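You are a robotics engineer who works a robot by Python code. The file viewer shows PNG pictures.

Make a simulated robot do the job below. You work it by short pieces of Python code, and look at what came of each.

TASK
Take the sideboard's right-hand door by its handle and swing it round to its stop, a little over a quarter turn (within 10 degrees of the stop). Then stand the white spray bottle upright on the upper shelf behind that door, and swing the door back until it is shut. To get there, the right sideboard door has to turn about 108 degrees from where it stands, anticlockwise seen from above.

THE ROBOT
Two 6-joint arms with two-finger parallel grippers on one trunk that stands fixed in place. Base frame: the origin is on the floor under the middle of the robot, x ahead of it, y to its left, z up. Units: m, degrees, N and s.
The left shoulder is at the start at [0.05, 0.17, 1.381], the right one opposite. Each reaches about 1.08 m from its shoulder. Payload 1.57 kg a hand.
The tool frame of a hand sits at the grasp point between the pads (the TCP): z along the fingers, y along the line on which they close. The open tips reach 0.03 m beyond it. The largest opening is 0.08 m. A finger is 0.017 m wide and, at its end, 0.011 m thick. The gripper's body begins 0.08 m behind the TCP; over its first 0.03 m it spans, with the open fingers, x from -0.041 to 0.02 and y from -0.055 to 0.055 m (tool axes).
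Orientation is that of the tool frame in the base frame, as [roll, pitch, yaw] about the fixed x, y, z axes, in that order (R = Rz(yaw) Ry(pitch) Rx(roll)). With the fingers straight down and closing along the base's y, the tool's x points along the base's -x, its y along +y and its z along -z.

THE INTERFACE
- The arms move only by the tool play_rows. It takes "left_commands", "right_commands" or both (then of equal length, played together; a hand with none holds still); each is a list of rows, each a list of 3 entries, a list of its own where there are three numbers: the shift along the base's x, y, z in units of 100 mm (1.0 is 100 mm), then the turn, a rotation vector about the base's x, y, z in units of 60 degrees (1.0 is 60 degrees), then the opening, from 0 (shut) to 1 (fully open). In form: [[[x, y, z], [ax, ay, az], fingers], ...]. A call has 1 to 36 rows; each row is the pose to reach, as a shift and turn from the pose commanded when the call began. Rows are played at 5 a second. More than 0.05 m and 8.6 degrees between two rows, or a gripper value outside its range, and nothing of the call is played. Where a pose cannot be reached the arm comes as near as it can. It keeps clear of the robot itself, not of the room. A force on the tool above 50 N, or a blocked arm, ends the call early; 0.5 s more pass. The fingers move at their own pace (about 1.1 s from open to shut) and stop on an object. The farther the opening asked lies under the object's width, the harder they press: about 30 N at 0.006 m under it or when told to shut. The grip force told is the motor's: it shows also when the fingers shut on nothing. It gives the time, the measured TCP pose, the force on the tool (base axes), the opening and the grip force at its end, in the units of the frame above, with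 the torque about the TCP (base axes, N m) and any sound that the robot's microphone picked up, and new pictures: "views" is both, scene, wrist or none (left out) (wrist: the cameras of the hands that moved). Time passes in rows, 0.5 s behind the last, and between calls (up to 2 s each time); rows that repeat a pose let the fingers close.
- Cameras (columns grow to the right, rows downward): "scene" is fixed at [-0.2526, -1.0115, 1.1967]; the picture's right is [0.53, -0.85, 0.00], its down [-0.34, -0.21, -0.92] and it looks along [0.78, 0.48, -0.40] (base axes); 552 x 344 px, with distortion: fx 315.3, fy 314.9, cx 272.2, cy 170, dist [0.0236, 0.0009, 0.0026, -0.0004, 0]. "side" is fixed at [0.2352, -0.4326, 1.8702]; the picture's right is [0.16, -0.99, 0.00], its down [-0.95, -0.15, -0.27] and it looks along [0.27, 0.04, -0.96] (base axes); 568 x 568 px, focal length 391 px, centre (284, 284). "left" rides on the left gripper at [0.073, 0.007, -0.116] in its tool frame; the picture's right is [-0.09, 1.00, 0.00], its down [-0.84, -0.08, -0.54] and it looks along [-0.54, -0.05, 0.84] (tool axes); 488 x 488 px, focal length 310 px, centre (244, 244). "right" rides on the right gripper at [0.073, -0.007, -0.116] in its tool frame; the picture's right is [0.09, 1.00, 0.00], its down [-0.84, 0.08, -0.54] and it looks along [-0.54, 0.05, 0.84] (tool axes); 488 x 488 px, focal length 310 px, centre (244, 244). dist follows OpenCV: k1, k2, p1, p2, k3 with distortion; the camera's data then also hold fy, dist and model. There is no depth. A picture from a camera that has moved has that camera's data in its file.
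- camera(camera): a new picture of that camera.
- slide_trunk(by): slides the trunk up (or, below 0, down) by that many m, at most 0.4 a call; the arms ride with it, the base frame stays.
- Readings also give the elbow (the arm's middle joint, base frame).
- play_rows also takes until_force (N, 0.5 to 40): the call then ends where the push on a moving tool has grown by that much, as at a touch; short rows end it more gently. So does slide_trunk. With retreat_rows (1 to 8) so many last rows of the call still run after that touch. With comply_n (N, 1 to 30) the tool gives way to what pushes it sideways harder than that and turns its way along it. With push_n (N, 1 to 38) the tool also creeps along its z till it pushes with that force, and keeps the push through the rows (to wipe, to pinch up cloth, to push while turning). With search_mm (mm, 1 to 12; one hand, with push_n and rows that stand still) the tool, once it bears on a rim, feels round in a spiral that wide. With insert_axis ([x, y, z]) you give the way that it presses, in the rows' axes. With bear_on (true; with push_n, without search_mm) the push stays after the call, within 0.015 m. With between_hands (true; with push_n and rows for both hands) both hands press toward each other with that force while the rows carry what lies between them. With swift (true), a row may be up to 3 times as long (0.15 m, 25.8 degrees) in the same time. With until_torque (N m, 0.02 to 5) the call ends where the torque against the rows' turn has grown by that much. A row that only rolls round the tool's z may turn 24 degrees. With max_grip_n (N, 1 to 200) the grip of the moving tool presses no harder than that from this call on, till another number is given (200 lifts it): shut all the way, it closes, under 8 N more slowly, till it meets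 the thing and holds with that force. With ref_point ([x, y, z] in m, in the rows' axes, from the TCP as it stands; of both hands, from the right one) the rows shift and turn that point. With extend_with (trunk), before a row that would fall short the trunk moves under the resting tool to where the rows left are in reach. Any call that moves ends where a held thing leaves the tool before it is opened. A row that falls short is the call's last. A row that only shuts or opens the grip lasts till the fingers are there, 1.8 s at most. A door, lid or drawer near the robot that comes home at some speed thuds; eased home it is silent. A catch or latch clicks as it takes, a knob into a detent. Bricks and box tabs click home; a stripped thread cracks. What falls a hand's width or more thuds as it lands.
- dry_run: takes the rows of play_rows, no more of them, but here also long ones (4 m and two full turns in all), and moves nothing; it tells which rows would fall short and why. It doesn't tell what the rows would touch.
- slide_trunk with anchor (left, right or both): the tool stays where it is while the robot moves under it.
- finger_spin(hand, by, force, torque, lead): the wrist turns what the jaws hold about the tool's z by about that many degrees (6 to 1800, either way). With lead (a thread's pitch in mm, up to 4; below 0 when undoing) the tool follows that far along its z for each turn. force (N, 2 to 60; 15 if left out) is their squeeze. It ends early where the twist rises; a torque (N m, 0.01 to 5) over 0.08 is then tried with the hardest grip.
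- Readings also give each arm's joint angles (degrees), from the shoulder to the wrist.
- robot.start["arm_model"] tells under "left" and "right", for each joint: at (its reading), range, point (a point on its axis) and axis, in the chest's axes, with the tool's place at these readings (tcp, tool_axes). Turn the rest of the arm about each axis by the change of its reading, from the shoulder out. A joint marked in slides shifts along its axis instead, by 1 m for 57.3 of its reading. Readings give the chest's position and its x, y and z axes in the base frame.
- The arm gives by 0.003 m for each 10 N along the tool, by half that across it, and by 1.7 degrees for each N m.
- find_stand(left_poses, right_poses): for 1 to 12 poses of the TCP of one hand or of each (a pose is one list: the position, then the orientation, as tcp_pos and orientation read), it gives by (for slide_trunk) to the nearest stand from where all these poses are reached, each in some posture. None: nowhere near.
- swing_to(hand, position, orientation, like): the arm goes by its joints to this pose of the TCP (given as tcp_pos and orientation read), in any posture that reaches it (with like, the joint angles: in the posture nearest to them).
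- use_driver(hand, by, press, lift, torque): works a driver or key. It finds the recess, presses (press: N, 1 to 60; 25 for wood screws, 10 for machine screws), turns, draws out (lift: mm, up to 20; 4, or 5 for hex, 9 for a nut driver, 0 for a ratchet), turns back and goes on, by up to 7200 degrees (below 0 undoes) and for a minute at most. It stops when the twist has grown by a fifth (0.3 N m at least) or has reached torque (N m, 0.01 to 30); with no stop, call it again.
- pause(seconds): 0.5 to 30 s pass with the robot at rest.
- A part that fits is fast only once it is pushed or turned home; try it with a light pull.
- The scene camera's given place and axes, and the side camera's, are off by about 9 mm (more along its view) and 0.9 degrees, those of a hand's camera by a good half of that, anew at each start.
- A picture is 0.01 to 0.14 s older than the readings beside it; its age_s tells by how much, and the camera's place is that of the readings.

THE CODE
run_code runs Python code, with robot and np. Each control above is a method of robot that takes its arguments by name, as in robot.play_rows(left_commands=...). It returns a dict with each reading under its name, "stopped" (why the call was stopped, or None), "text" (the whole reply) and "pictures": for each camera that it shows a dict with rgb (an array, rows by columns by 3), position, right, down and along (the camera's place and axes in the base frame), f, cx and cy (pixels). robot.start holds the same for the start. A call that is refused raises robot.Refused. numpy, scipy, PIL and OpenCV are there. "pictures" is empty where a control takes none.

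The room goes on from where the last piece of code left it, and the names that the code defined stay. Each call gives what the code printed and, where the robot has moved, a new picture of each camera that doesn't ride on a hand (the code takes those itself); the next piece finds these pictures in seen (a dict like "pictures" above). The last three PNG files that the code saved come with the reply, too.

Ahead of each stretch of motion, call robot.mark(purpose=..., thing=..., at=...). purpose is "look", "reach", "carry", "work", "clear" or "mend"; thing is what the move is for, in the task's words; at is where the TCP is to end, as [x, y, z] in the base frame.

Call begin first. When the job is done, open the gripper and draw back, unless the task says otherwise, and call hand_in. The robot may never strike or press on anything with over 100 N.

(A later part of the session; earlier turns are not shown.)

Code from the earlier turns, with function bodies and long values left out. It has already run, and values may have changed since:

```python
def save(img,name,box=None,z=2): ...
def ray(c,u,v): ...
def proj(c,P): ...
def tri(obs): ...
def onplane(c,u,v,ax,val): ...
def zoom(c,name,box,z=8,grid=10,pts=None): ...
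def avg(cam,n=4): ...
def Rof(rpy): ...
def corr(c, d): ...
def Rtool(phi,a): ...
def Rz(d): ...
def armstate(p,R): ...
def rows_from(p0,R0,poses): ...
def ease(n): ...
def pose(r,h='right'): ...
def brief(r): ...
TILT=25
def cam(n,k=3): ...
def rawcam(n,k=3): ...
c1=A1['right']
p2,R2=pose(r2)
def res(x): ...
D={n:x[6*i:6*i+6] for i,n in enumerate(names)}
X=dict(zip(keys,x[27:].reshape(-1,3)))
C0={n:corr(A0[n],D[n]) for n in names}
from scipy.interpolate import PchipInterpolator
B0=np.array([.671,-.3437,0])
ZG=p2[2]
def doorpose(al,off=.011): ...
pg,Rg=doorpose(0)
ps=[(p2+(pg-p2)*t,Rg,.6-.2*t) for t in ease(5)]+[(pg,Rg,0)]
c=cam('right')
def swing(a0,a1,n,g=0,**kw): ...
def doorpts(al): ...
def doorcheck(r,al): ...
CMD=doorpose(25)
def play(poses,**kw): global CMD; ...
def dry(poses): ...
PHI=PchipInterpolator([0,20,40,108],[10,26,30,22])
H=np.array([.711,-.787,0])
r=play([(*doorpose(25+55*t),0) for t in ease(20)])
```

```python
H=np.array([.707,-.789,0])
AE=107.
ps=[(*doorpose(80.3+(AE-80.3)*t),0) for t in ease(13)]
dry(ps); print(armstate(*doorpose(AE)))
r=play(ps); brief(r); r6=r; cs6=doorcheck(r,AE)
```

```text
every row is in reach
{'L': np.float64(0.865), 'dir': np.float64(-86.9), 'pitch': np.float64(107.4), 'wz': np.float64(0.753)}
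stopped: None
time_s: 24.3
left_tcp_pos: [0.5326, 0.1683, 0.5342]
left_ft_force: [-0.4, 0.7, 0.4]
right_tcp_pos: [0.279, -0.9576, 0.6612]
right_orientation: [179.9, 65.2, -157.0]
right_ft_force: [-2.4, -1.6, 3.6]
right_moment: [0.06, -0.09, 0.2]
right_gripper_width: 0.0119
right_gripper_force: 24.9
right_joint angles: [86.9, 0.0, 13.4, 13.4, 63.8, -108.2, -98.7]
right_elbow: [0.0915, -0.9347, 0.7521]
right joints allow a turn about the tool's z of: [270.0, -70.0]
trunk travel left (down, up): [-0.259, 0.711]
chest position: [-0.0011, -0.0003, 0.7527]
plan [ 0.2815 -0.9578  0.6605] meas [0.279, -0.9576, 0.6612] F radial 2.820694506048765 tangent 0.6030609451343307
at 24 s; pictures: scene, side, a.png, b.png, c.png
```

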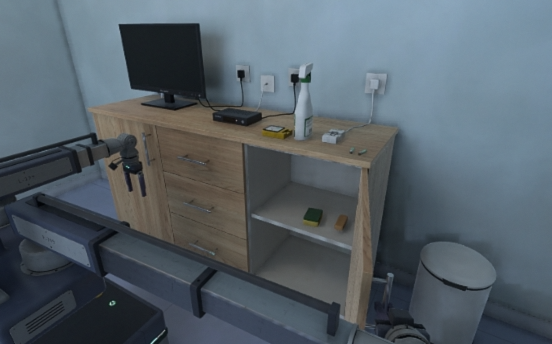

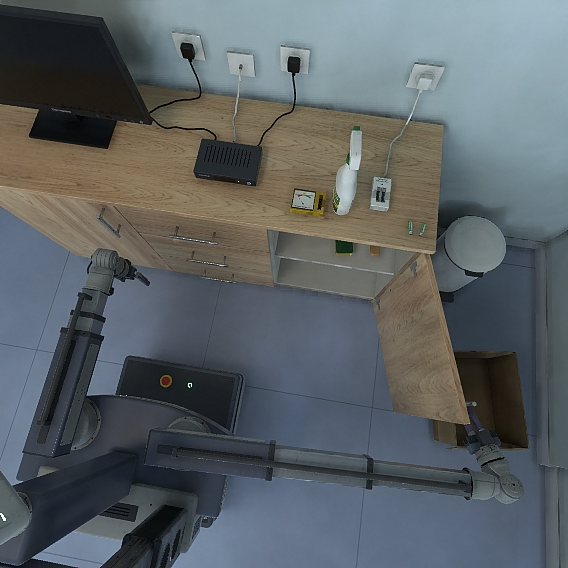

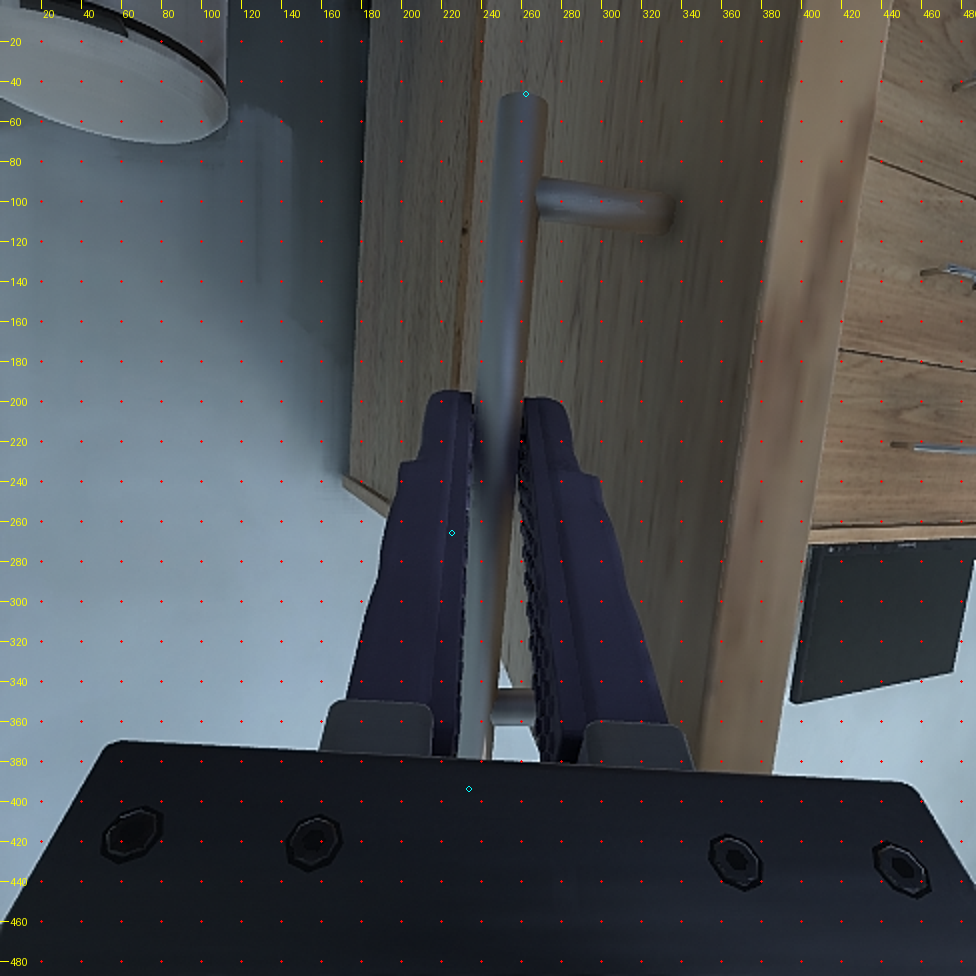

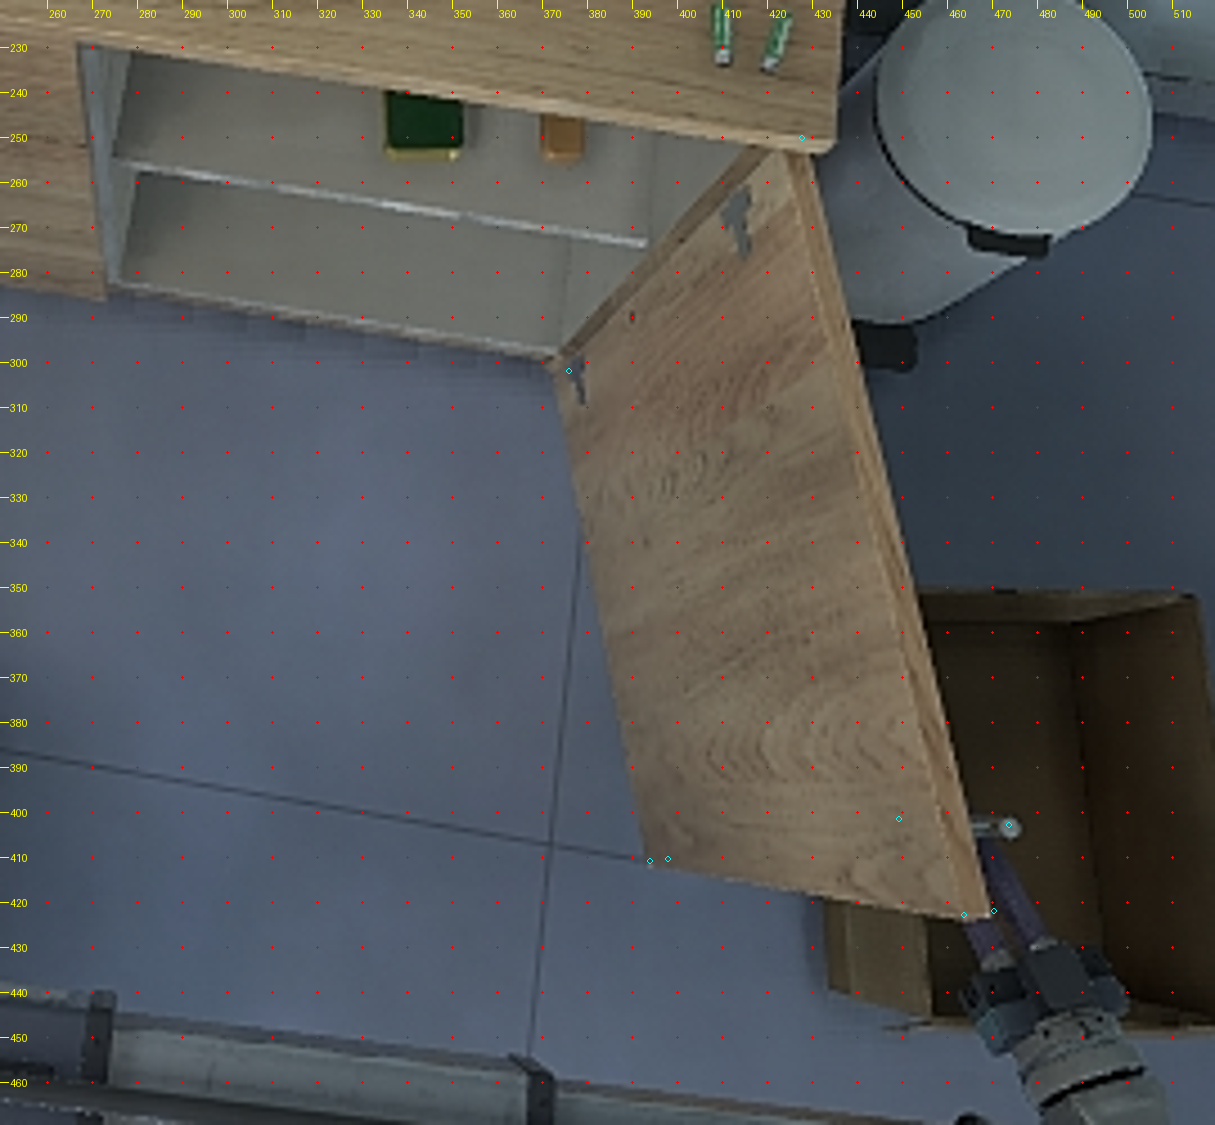

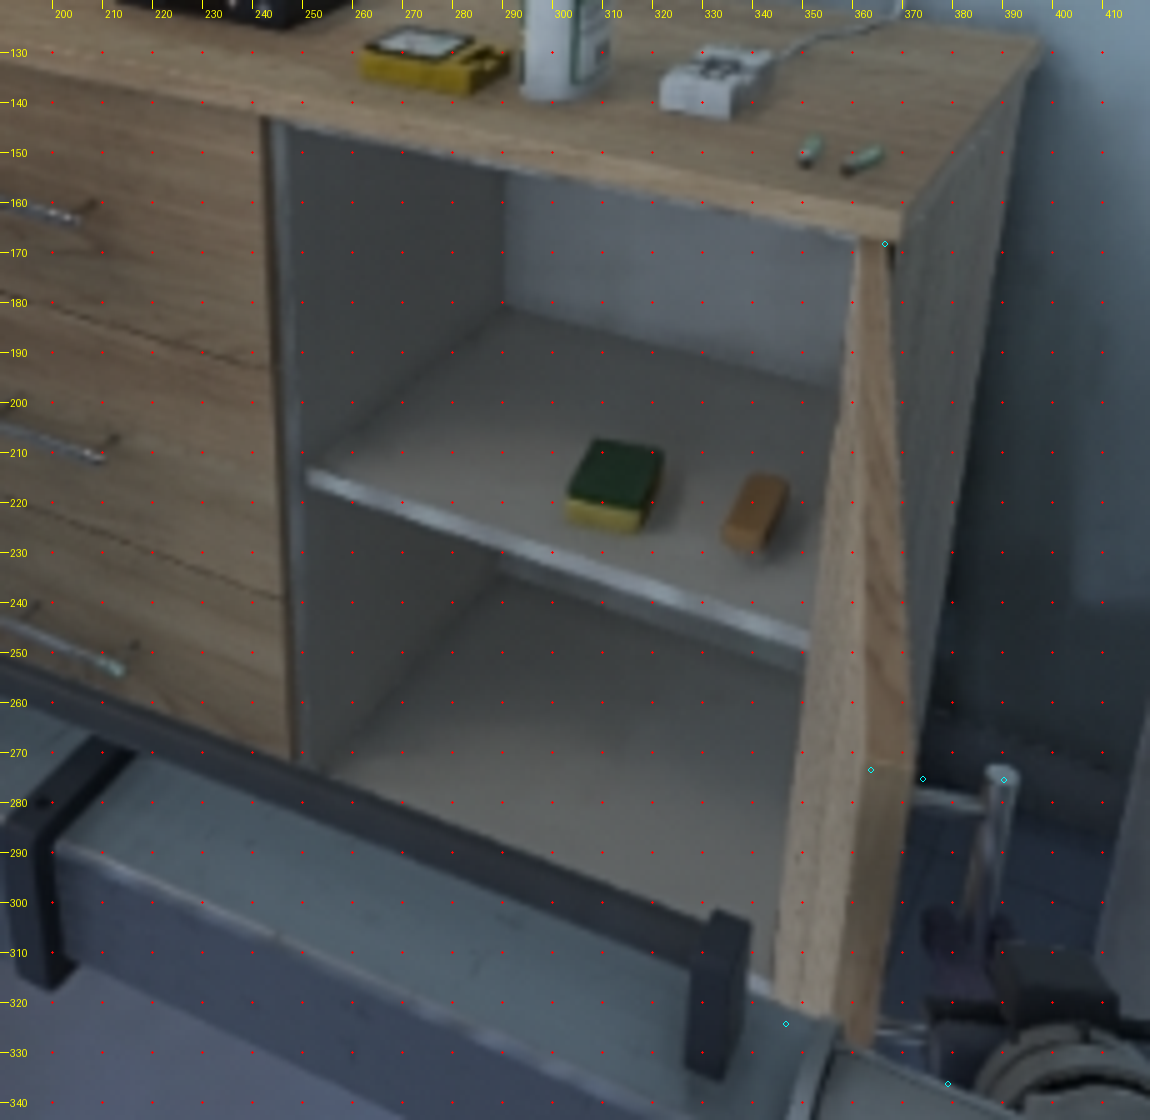

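```python
_,sd6,sc6=cs6; k1=corr(c1,D['right']); k0=C0['right']
print('shelf FL',tri([(sc6,251,213.3),(sd6,274.7,254.6)]))
print('sponge FL',tri([(sc6,303,223.7),(sd6,335.5,254.3)]),'FR',tri([(sc6,317.5,226),(sd6,350.5,255)]))
zs=tri([(sc6,251,213.3),(sd6,274.7,254.6)])[0][2]
print('shelf BL',onplane(sc6,290.7,180.5,2,zs),'shelf FR',onplane(sd6,393.5,272.7,2,zs), 'edge',onplane(sc6,340,243.5,2,zs))
print('door corner',tri([(sc6,362.5,272),(sd6,463.5,424)]),doorpts(107)[2])
print('collar',tri([(sc6,305.2,81),(k1,55,222)]),'neck',tri([(sc6,304.5,86),(k1,54.7,208)]))
print('label L top',tri([(k1,45.5,99.5),(k0,293.5,326.5),(sd6,339.5,199)]))
print('label R top',tri([(sc6,304.7,119),(k0,273.3,325.5)]),'R bot',tri([(sc6,303.8,136.6),(k0,270.7,299.7)]))
def bottle(c,yaw,a,b,zs_):
    t=np.linspace(0,2*np.pi,40); n=2.6
    e=np.stack([a*np.sign(np.cos(t))*abs(np.cos(t))**(2/n),b*np.sign(np.sin(t))*abs(np.sin(t))**(2/n),0*t],1)@Rz(yaw).T
    return np.concatenate([e+[c[0],c[1],z] for z in zs_])
BP=bottle((.811,-.510),6.5,.044,.027,[.805,.90,.925])
zoom(k0,'a.png',(250,280,320,385),z=9,pts=proj(k0,BP))
zoom(k1,'b.png',(0,0,140,300),z=4,pts=proj(k1,BP))
zoom(sd6,'c.png',(315,115,385,225),z=9,pts=proj(sd6,BP))
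```

```text
shelf FL (array([ 0.74  , -0.3083,  0.4333]), [0.0002, 0.0002])
sponge FL (array([ 0.7789, -0.5432,  0.4359]), [0.0006, 0.0006]) FR (array([ 0.7852, -0.6028,  0.4408]), [0.0031, 0.0031])
shelf BL [ 1.1198 -0.3071  0.4333] shelf FR [ 0.7408 -0.7731  0.4333] edge [ 0.7348 -0.7202  0.4333]
door corner (array([ 0.2313, -0.9124,  0.7765]), [0.0003, 0.0003]) [ 0.2341 -0.9148  0.772 ]
collar (array([ 0.8208, -0.5096,  1.0085]), [0.0005, 0.0005]) neck (array([ 0.8172, -0.5089,  0.9926]), [0.0007, 0.0007])
label L top (array([ 0.7654, -0.4986,  0.8981]), [0.0023, 0.0031, 0.0009])
label R top (array([ 0.7789, -0.533 ,  0.8826]), [0.0002, 0.0002]) R bot (array([ 0.7774, -0.5331,  0.8164]), [0.0004, 0.0004])
at 24 s; pictures: a.png, b.png, c.png
```

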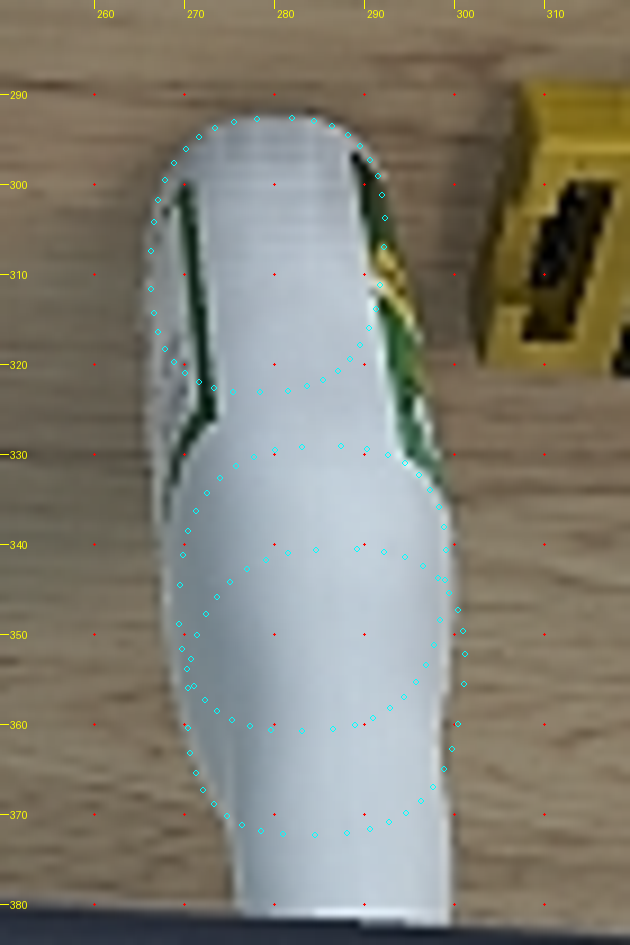

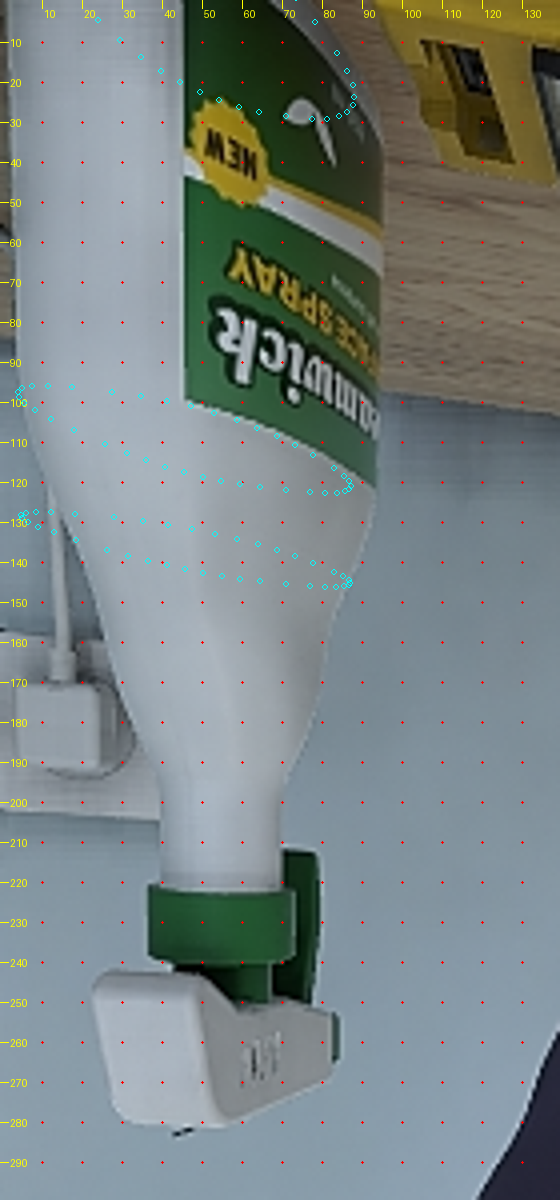

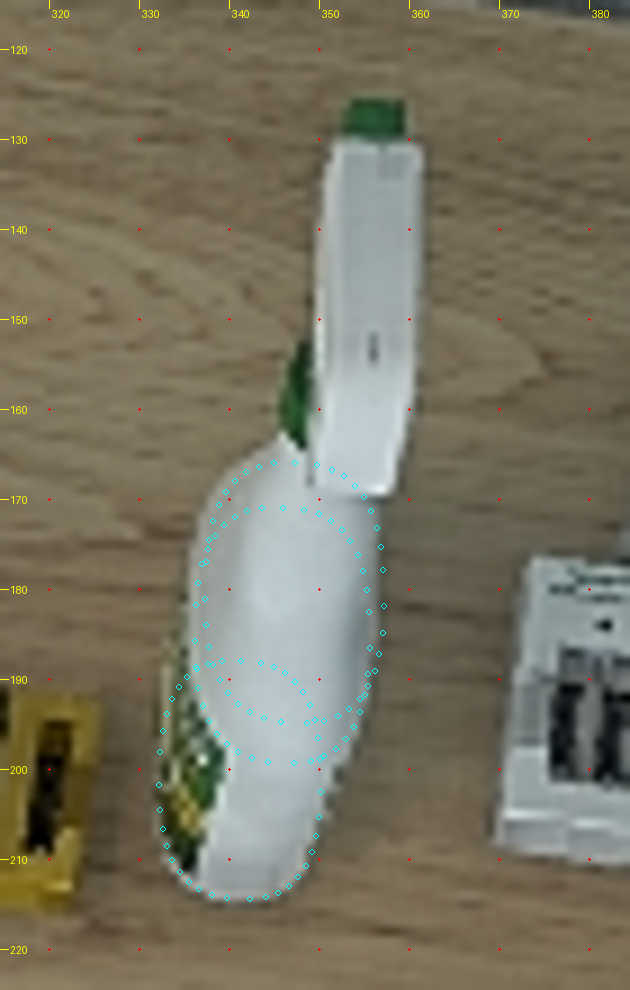

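```python
def trap(n,k=4):
    v=np.minimum(1,np.minimum((np.arange(n)+.6)/k,(n-np.arange(n)-.4)/k)); return np.cumsum(v)/v.sum()
def path(W,z,n,k=4):
    # W rows: x,y,yaw,grip ; smooth in-plane path
    W=np.array(W,float); s_=np.r_[0,np.cumsum(np.linalg.norm(np.diff(W[:,:2],axis=0),axis=1))]
    f=PchipInterpolator(s_,W)
    return [(np.array([q[0],q[1],z]),Rtool(q[2],TILT),float(np.clip(q[3],0,1))) for q in f(trap(n,k)*s_[-1])]
def handpts(p,R,g):
    w=g*.04; P=[]
    for sg in(-1,1):
        for z in np.linspace(-.08,.03,12):
            th=.011 if z>0 else (.016 if z>-.06 else .02)
            for xx in(-.0085,.0085): P+=[(xx,sg*w,z),(xx,sg*(w+th),z)]
        for z in(-.08,-.11,-.14):
            for xx in(-.02,.02): P+=[(xx,sg*.055,z),(xx,sg*.03,z)]
        P.append((-.041,sg*.02,-.08))
    return p+np.array(P)@R.T
def doorclear(p,R,g,al=AE):
    Q=(handpts(p,R,g)-H)@Rz(al)
    dx=np.maximum(np.maximum(0-Q[:,0],Q[:,0]-.019),0); dy=np.maximum(np.maximum(-Q[:,1],Q[:,1]-.491),0)
    return np.hypot(dx,dy).min()
pe=doorpose(AE)[0]; ud=np.array([np.cos(np.radians(AE-90)),np.sin(np.radians(AE-90))])
BC=np.array([.817,-.509]); YB=7.; ub=np.array([np.cos(np.radians(YB)),np.sin(np.radians(YB))])
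pgb=BC-.01*ub; ppb=pgb-.18*ub
G=.32
Wout=[[*pe[:2],float(PHI(AE)),G],[*(pe[:2]-.04*ud),19,G],[*(pe[:2]-.085*ud),15,G],[.168,-.972,13,G],[.16,-.91,12,G],[.20,-.81,11,.45],[.36,-.64,9,.85],[.52,-.552,YB,1],[*ppb,YB,1]]
ps=[(*doorpose(AE),G)]+path(Wout,ZG,26,6)
for q in ps: print(q[0],round(q[2],2),round(doorclear(*q),3),armstate(*q[:2])['L'],armstate(*q[:2])['dir'],armstate(*q[:2])['pitch'])
dry(ps)
```

```text
[ 0.2815 -0.9578  0.6605] 0.32 0.008 0.865 -86.9 107.4
[ 0.2776 -0.959   0.6605] 0.32 0.008 0.865 -87.2 107.3
[ 0.2674 -0.9621  0.6605] 0.32 0.008 0.865 -87.9 107.2
[ 0.2506 -0.9672  0.6605] 0.32 0.008 0.864 -89.1 107.0
[ 0.2274 -0.9754  0.6605] 0.32 0.014 0.865 -90.8 106.6
[ 0.1978 -0.9826  0.6605] 0.32 0.025 0.865 -93.0 106.1
[ 0.1666 -0.9685  0.6605] 0.32 0.046 0.846 -95.3 106.4
[ 0.1606 -0.9272  0.6605] 0.32 0.042 0.804 -96.0 106.5
[ 0.1632 -0.8864  0.6605] 0.33 0.035 0.761 -96.2 106.2
[ 0.1788 -0.8479  0.6605] 0.38 0.05 0.72 -95.3 105.1
[ 0.1988 -0.8121  0.6605] 0.45 0.073 0.682 -93.9 103.5
[ 0.2196 -0.779   0.6605] 0.51 0.095 0.646 -92.3 101.8
[ 0.2444 -0.7469  0.6605] 0.58 0.11 0.613 -90.2 99.5
[ 0.2723 -0.7163  0.6605] 0.66 0.131 0.581 -87.4 96.7
[ 0.3023 -0.6874  0.6605] 0.74 0.15 0.554 -84.2 93.5
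[ 0.3335 -0.6606  0.6605] 0.81 0.165 0.53 -80.6 89.9
[ 0.3648 -0.6364  0.6605] 0.86 0.177 0.511 -76.7 86.0
[ 0.3977 -0.6131  0.6605] 0.9 0.188 0.496 -72.3 81.6
[ 0.4325 -0.5909  0.6605] 0.95 0.197 0.485 -67.6 76.8
[ 0.4689 -0.5714  0.6605] 0.98 0.204 0.481 -62.6 71.9
[ 0.5061 -0.5562  0.6605] 1.0 0.207 0.485 -57.8 67.4
[ 0.5415 -0.5464  0.6605] 1.0 0.206 0.497 -53.8 63.7
[ 0.5715 -0.5398  0.6605] 1.0 0.203 0.51 -50.6 61.0
[ 0.5956 -0.5356  0.6605] 1.0 0.2 0.522 -48.3 58.9
[ 0.6133 -0.5334  0.6605] 1.0 0.197 0.533 -46.7 57.5
[ 0.6243 -0.5324  0.6605] 1.0 0.195 0.54 -45.8 56.8
[ 0.6284 -0.5322  0.6605] 1.0 0.194 0.542 -45.4 56.5
every row is in reach
at 24 s; pictures: scene, side
```

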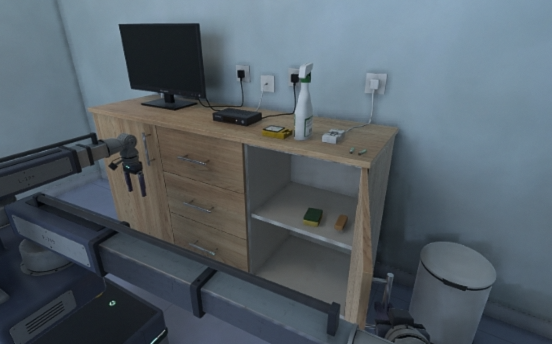

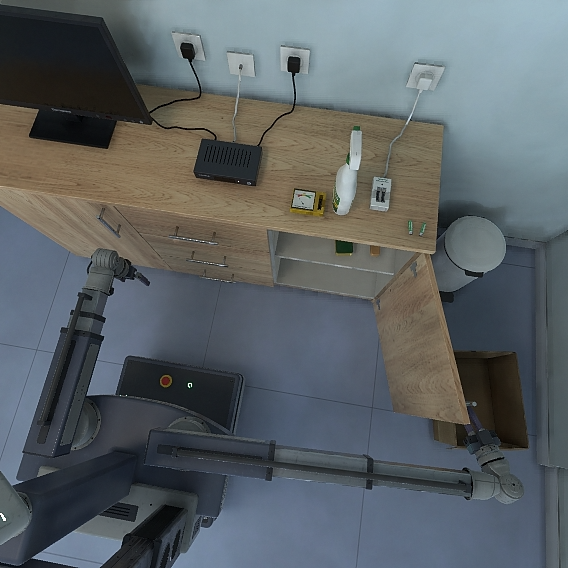

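```python
robot.mark(purpose='clear',thing="handle of the sideboard's right-hand door",at=[float(v) for v in pe])
r=play([(*doorpose(AE),G)]); print(r['stopped'],r['right_gripper_width'],r['right_ft_force'],r['right_tcp_pos'])
assert r['stopped'] is None and r['right_gripper_width']>.02
robot.mark(purpose='reach',thing="white spray bottle",at=[float(pgb[0]),float(pgb[1]),.886])
r=play(path(Wout,ZG,28,8)); brief(r); r7=r
assert r['stopped'] is None
k7=cam('right')
def trunk(by,**kw):
    global CMD
    r=robot.slide_trunk(by=float(by),**kw)
    p=CMD[0].copy(); p[2]=r['right_tcp_pos'][2]; CMD=(p,CMD[1]); return r
r=trunk(.886-r['right_tcp_pos'][2]); brief(r); r8=r
k8=cam('right'); BP=bottle(BC,YB,.05,.0285,[.805,.885])
zoom(k7,'a.png',(0,0,488,488),z=2,grid=20)
zoom(k8,'b.png',(100,60,400,400),z=3.6,grid=10,pts=proj(k8,np.r_[BP,[X['head back bot'],X['head front top']]]))
sd8=cam('side'); zoom(sd8,'c.png',(250,220,520,470),z=4,pts=proj(sd8,doorpts(AE)))
```

```text
None 0.0258 [-0.6, 0.6, -0.4] [0.279, -0.9573, 0.6609]
stopped: None
time_s: 32.2
left_tcp_pos: [0.5329, 0.1685, 0.5338]
left_ft_force: [0.2, 0.4, -1.0]
right_tcp_pos: [0.6285, -0.5325, 0.6593]
right_orientation: [179.7, 65.0, -172.8]
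right_ft_force: [0.1, -0.2, -0.2]
right_moment: [0.01, 0.01, 0.0]
right_gripper_width: 0.0784
right_gripper_force: 0.0
right_joint angles: [45.4, 0.0, 4.1, 4.1, 59.7, -56.9, -72.2]
right_elbow: [0.3612, -0.4858, 0.7539]
right joints allow a turn about the tool's z of: [240.0, -100.0]
trunk travel left (down, up): [-0.259, 0.711]
chest position: [-0.0006, -0.0016, 0.7531]
stopped: None
time_s: 35.3
left_tcp_pos: [0.5337, 0.1695, 0.7586]
left_ft_force: [-0.4, 0.3, 0.0]
right_tcp_pos: [0.6272, -0.5314, 0.8877]
right_orientation: [179.7, 65.2, -172.8]
right_ft_force: [-0.7, 0.3, -0.2]
right_moment: [-0.01, 0.0, 0.0]
right_gripper_width: 0.0784
right_gripper_force: 0.1
right_joint angles: [45.5, 0.0, 4.1, 4.1, 59.9, -56.9, -72.4]
right_elbow: [0.3579, -0.4854, 0.979]
trunk travel left (down, up): [-0.486, 0.484]
chest position: [-0.0004, -0.0006, 0.9798]
at 35 s; pictures: scene, side, a.png, b.png, c.png
```

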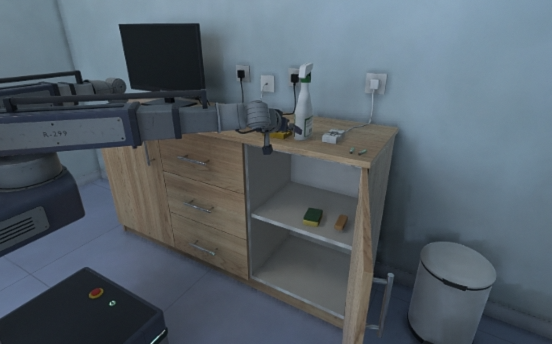

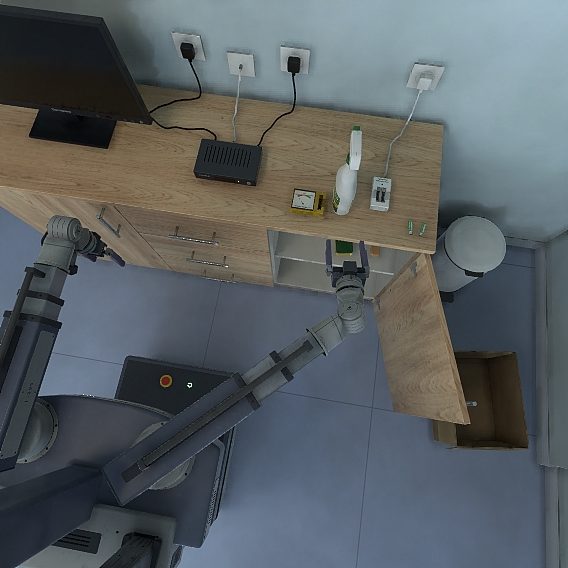

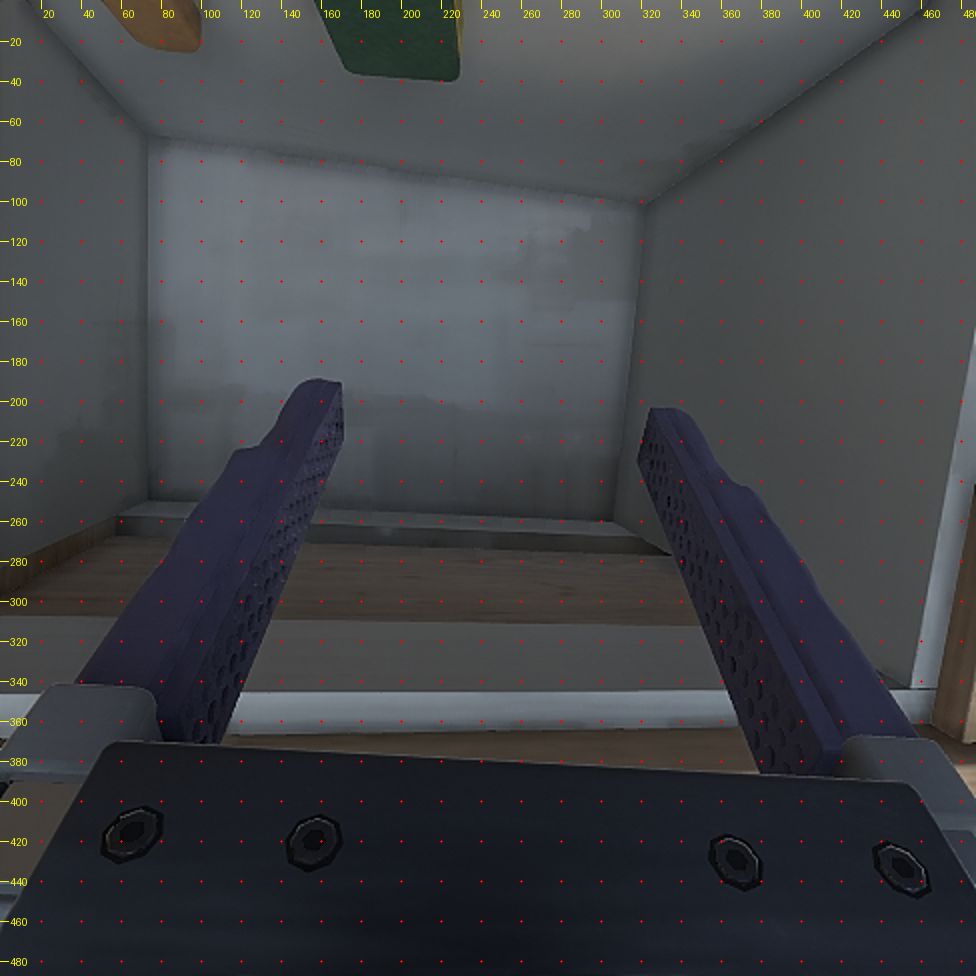

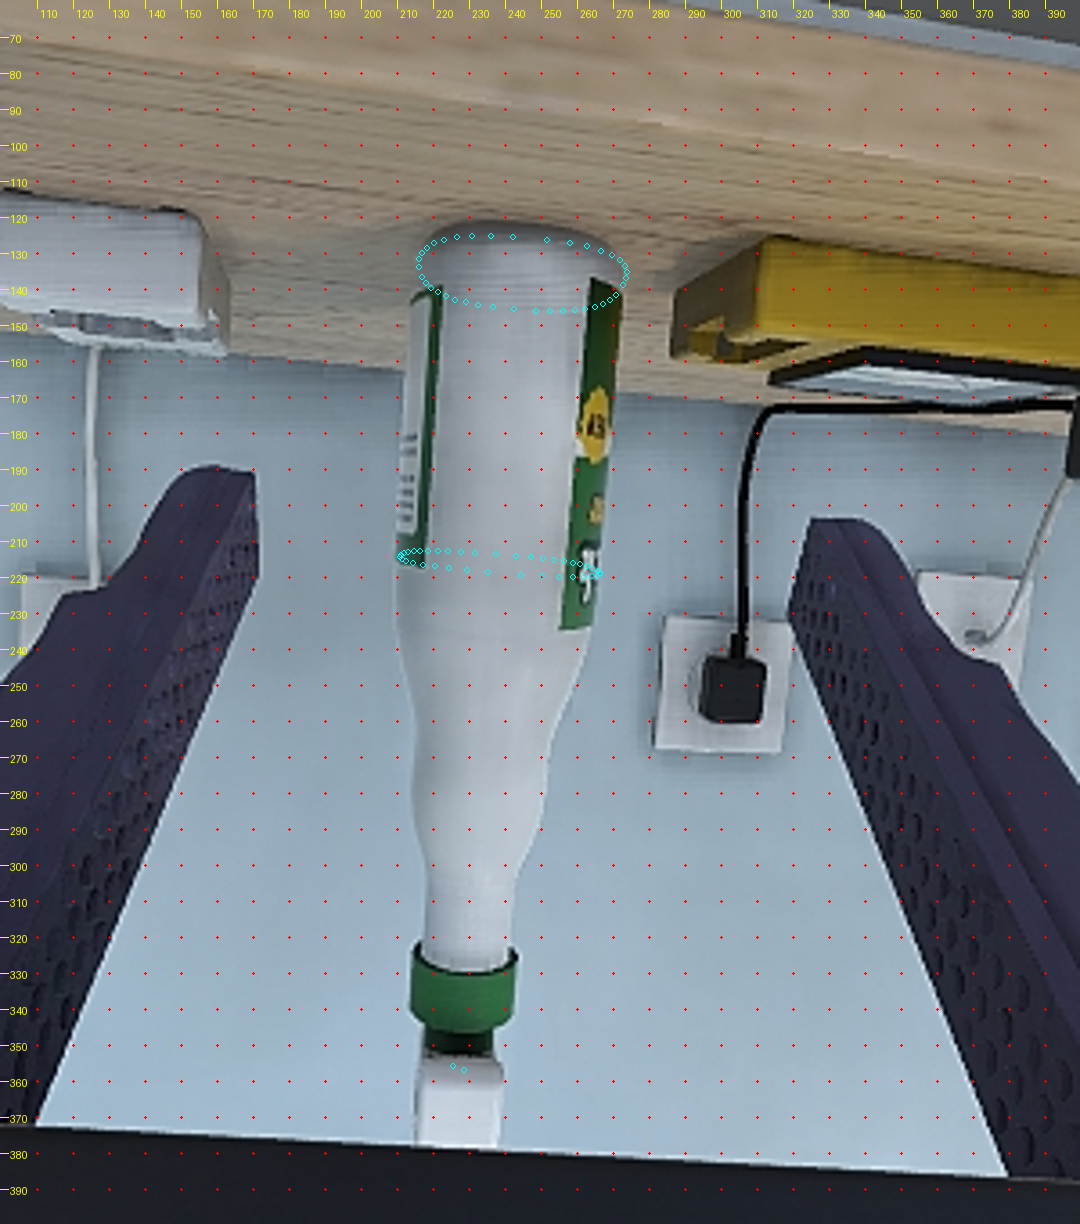

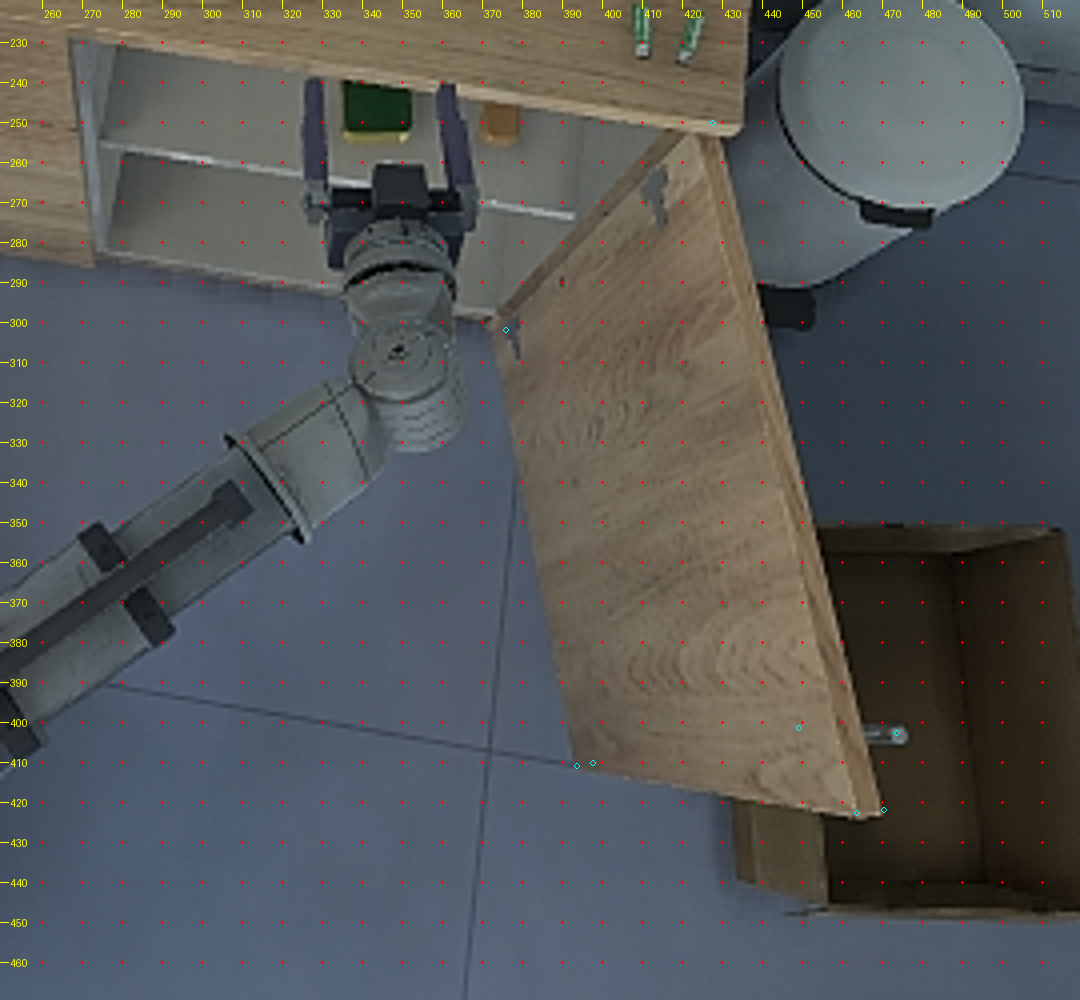

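```python
print('rail',onplane(k7,300,345,0,.727))
robot.mark(purpose='reach',thing="white spray bottle",at=[float(pgb[0]),float(pgb[1]),.886])
z=CMD[0][2]
ps=path([[*ppb,YB,1],[*(pgb+[0,-.0005]),YB,1]],z,9,4); ps.append((ps[-1][0],ps[-1][1],0))
r=play(ps,max_grip_n=22); brief(r); r9=r
k9=cam('right'); sc9=cam('scene')
assert r['stopped'] is None and .045<r['right_gripper_width']<.065
robot.mark(purpose='carry',thing="white spray bottle",at=[.825,-.425,float(z-.803+.433)])
r=trunk(.02); brief(r); r10=r
k10=cam('right'); sc10=cam('scene')
save(np.hstack([k9['rgb'],k10['rgb']]),'a.png',z=1.5)
save(np.hstack([sc9['rgb'][40:180,230:360],sc10['rgb'][40:180,230:360]]),'b.png',z=5)
```

```text
rail [ 0.727  -0.4601  0.758 ]
stopped: None
time_s: 39.5
left_tcp_pos: [0.5339, 0.1694, 0.7585]
left_ft_force: [-0.6, -0.3, -0.1]
right_tcp_pos: [0.8044, -0.5099, 0.8863]
right_orientation: [179.5, 65.0, -173.5]
right_ft_force: [0.6, -1.6, 0.0]
right_moment: [-0.03, -0.02, 0.02]
right_gripper_width: 0.0559
right_gripper_force: 18.0
right_joint angles: [33.2, 0.0, 7.6, 7.6, 54.2, -46.2, -63.3]
right_elbow: [0.5229, -0.478, 0.9786]
right joints allow a turn about the tool's z of: [230.0, -100.0]
trunk travel left (down, up): [-0.486, 0.484]
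chest position: [-0.0002, -0.0007, 0.9798]
stopped: None
time_s: 40.5
left_tcp_pos: [0.5335, 0.1695, 0.7802]
left_ft_force: [0.5, -0.8, -0.1]
right_tcp_pos: [0.8042, -0.5097, 0.9053]
right_orientation: [179.4, 64.9, -173.6]
right_ft_force: [-1.2, 1.5, -8.5]
right_moment: [0.01, 0.14, -0.03]
right_gripper_width: 0.0559
right_gripper_force: 18.1
right_joint angles: [33.2, 0.0, 7.6, 7.6, 54.1, -46.3, -63.2]
right_elbow: [0.5234, -0.4807, 1.002]
trunk travel left (down, up): [-0.506, 0.464]
chest position: [0.0013, 0.0005, 1.0003]
at 40 s; pictures: scene, side, a.png, b.png
```

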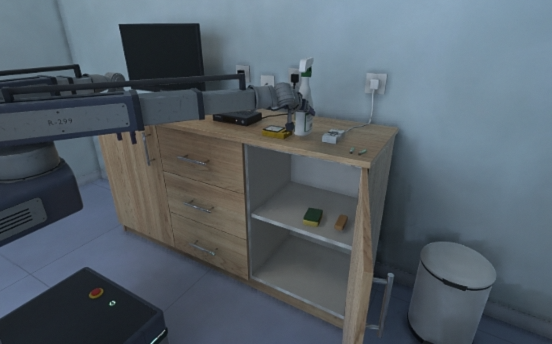

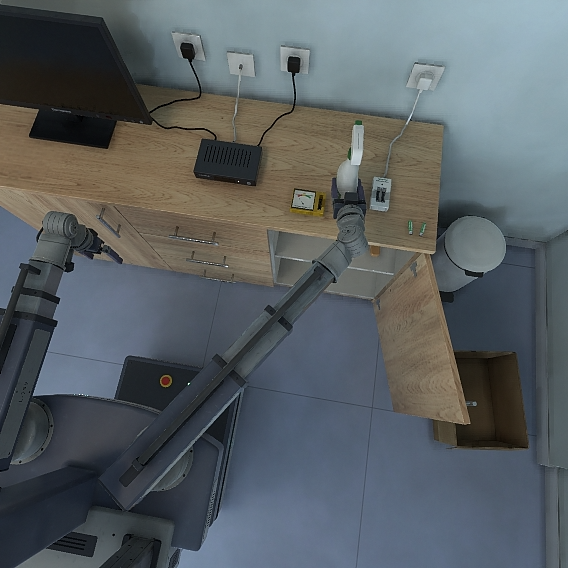

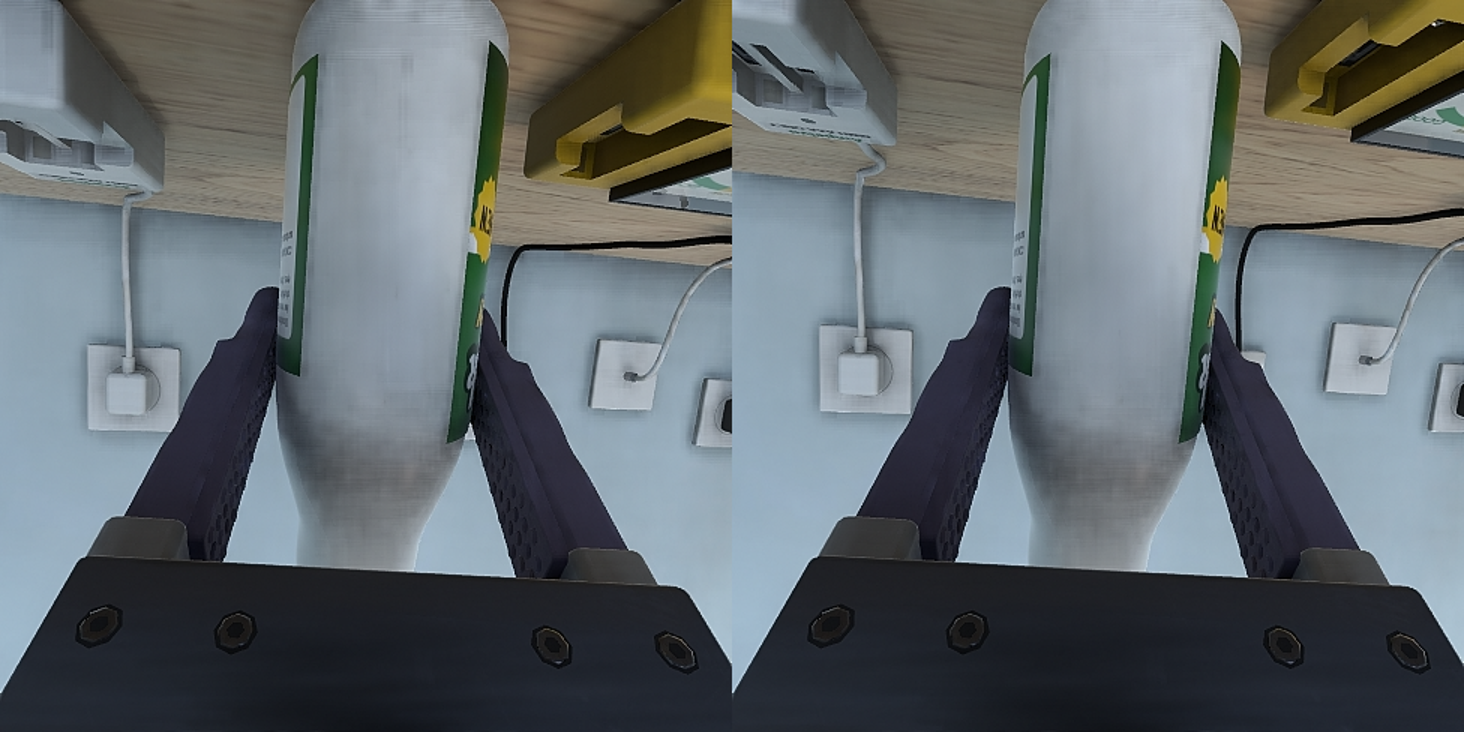

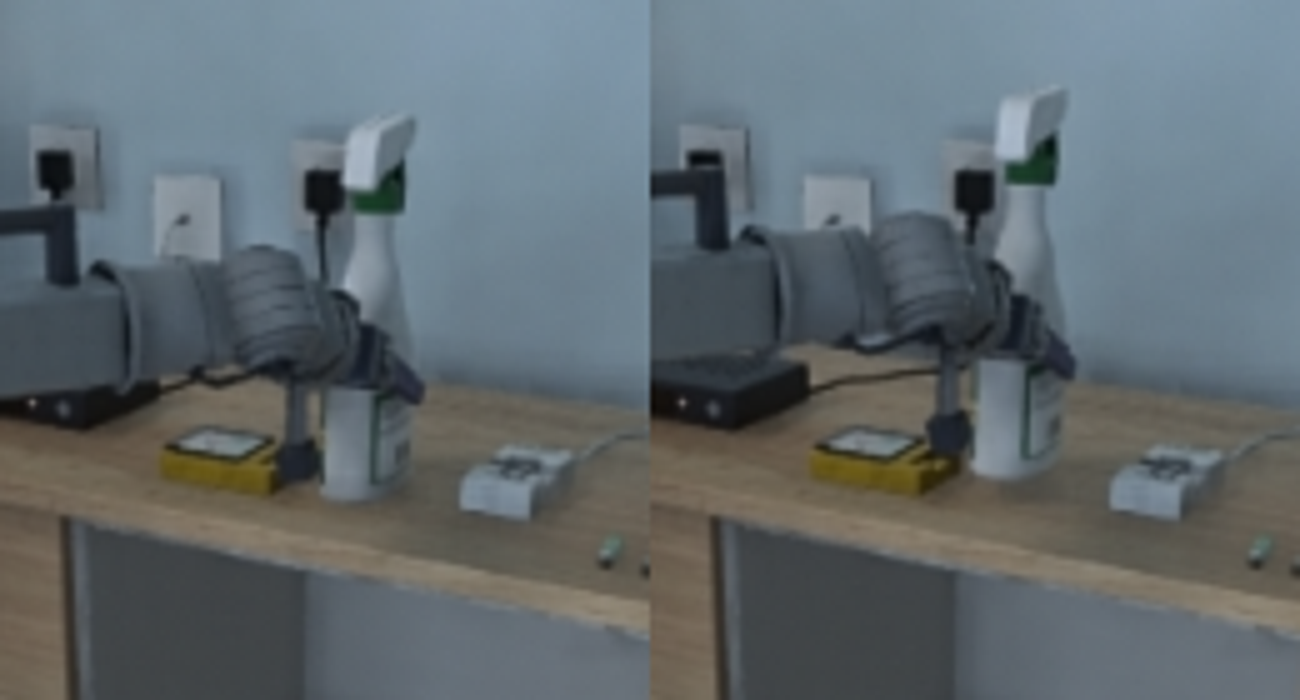

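```python
ppl=np.array([.815,-.425]); ppi=ppl-.22*ub
p0=CMD[0]
ps=path([[*p0[:2],YB,0],[*(p0[:2]-.07*ub),YB,0],[*(p0[:2]-.125*ub),YB,0],[.625,-.505,YB,0],[*ppi,YB,0]],p0[2],13,5)
r=play(ps,max_grip_n=32); brief(r)
assert r['stopped'] is None and r['right_tcp_pos'][0]<.605
k11=cam('right')
r=trunk(.541-r['right_tcp_pos'][2]); brief(r); r12=r
k12=cam('right'); sc12=cam('scene'); sd12=cam('side')
save(np.hstack([k11['rgb'],k12['rgb']]),'a.png',z=1.5)
dlt=np.array(r['right_tcp_pos'])-np.array(r9['right_tcp_pos'])
PP=np.r_[bottle(BC,YB,.05,.0285,[.803])[::3],[X['head back bot'],X['head front top']]]
zoom(sc12,'b.png',(180,130,380,290),z=6,pts=proj(sc12,PP+dlt))
zoom(sd12,'c.png',(250,210,420,340),z=6,pts=proj(sd12,PP+dlt))
```

```text
stopped: None
time_s: 43.7
left_tcp_pos: [0.5331, 0.1696, 0.7805]
left_ft_force: [0.1, -0.7, 0.1]
right_tcp_pos: [0.5949, -0.4515, 0.9065]
right_orientation: [179.7, 64.9, -173.2]
right_ft_force: [0.9, -0.5, -7.2]
right_moment: [0.0, 0.11, 0.02]
right_gripper_width: 0.056
right_gripper_force: 29.9
right_joint angles: [41.4, 0.0, 1.8, 1.8, 58.0, -53.1, -69.4]
right_elbow: [0.3222, -0.4092, 0.9992]
right joints allow a turn about the tool's z of: [240.0, -100.0]
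trunk travel left (down, up): [-0.506, 0.464]
chest position: [0.0009, 0.0007, 1.0004]
stopped: None
time_s: 48.3
left_tcp_pos: [0.5346, 0.1706, 0.4148]
left_ft_force: [0.0, 0.4, -0.4]
right_tcp_pos: [0.5943, -0.4512, 0.5409]
right_orientation: [179.8, 64.9, -173.2]
right_ft_force: [0.6, -0.8, -7.6]
right_moment: [0.01, 0.13, 0.01]
right_gripper_width: 0.056
right_gripper_force: 29.7
right_joint angles: [41.4, 0.0, 1.8, 1.8, 58.0, -53.1, -69.4]
right_elbow: [0.3215, -0.4087, 0.6353]
trunk travel left (down, up): [-0.14, 0.83]
chest position: [0.0006, -0.0002, 0.6348]
at 48 s; pictures: scene, side, a.png, b.png, c.png
```

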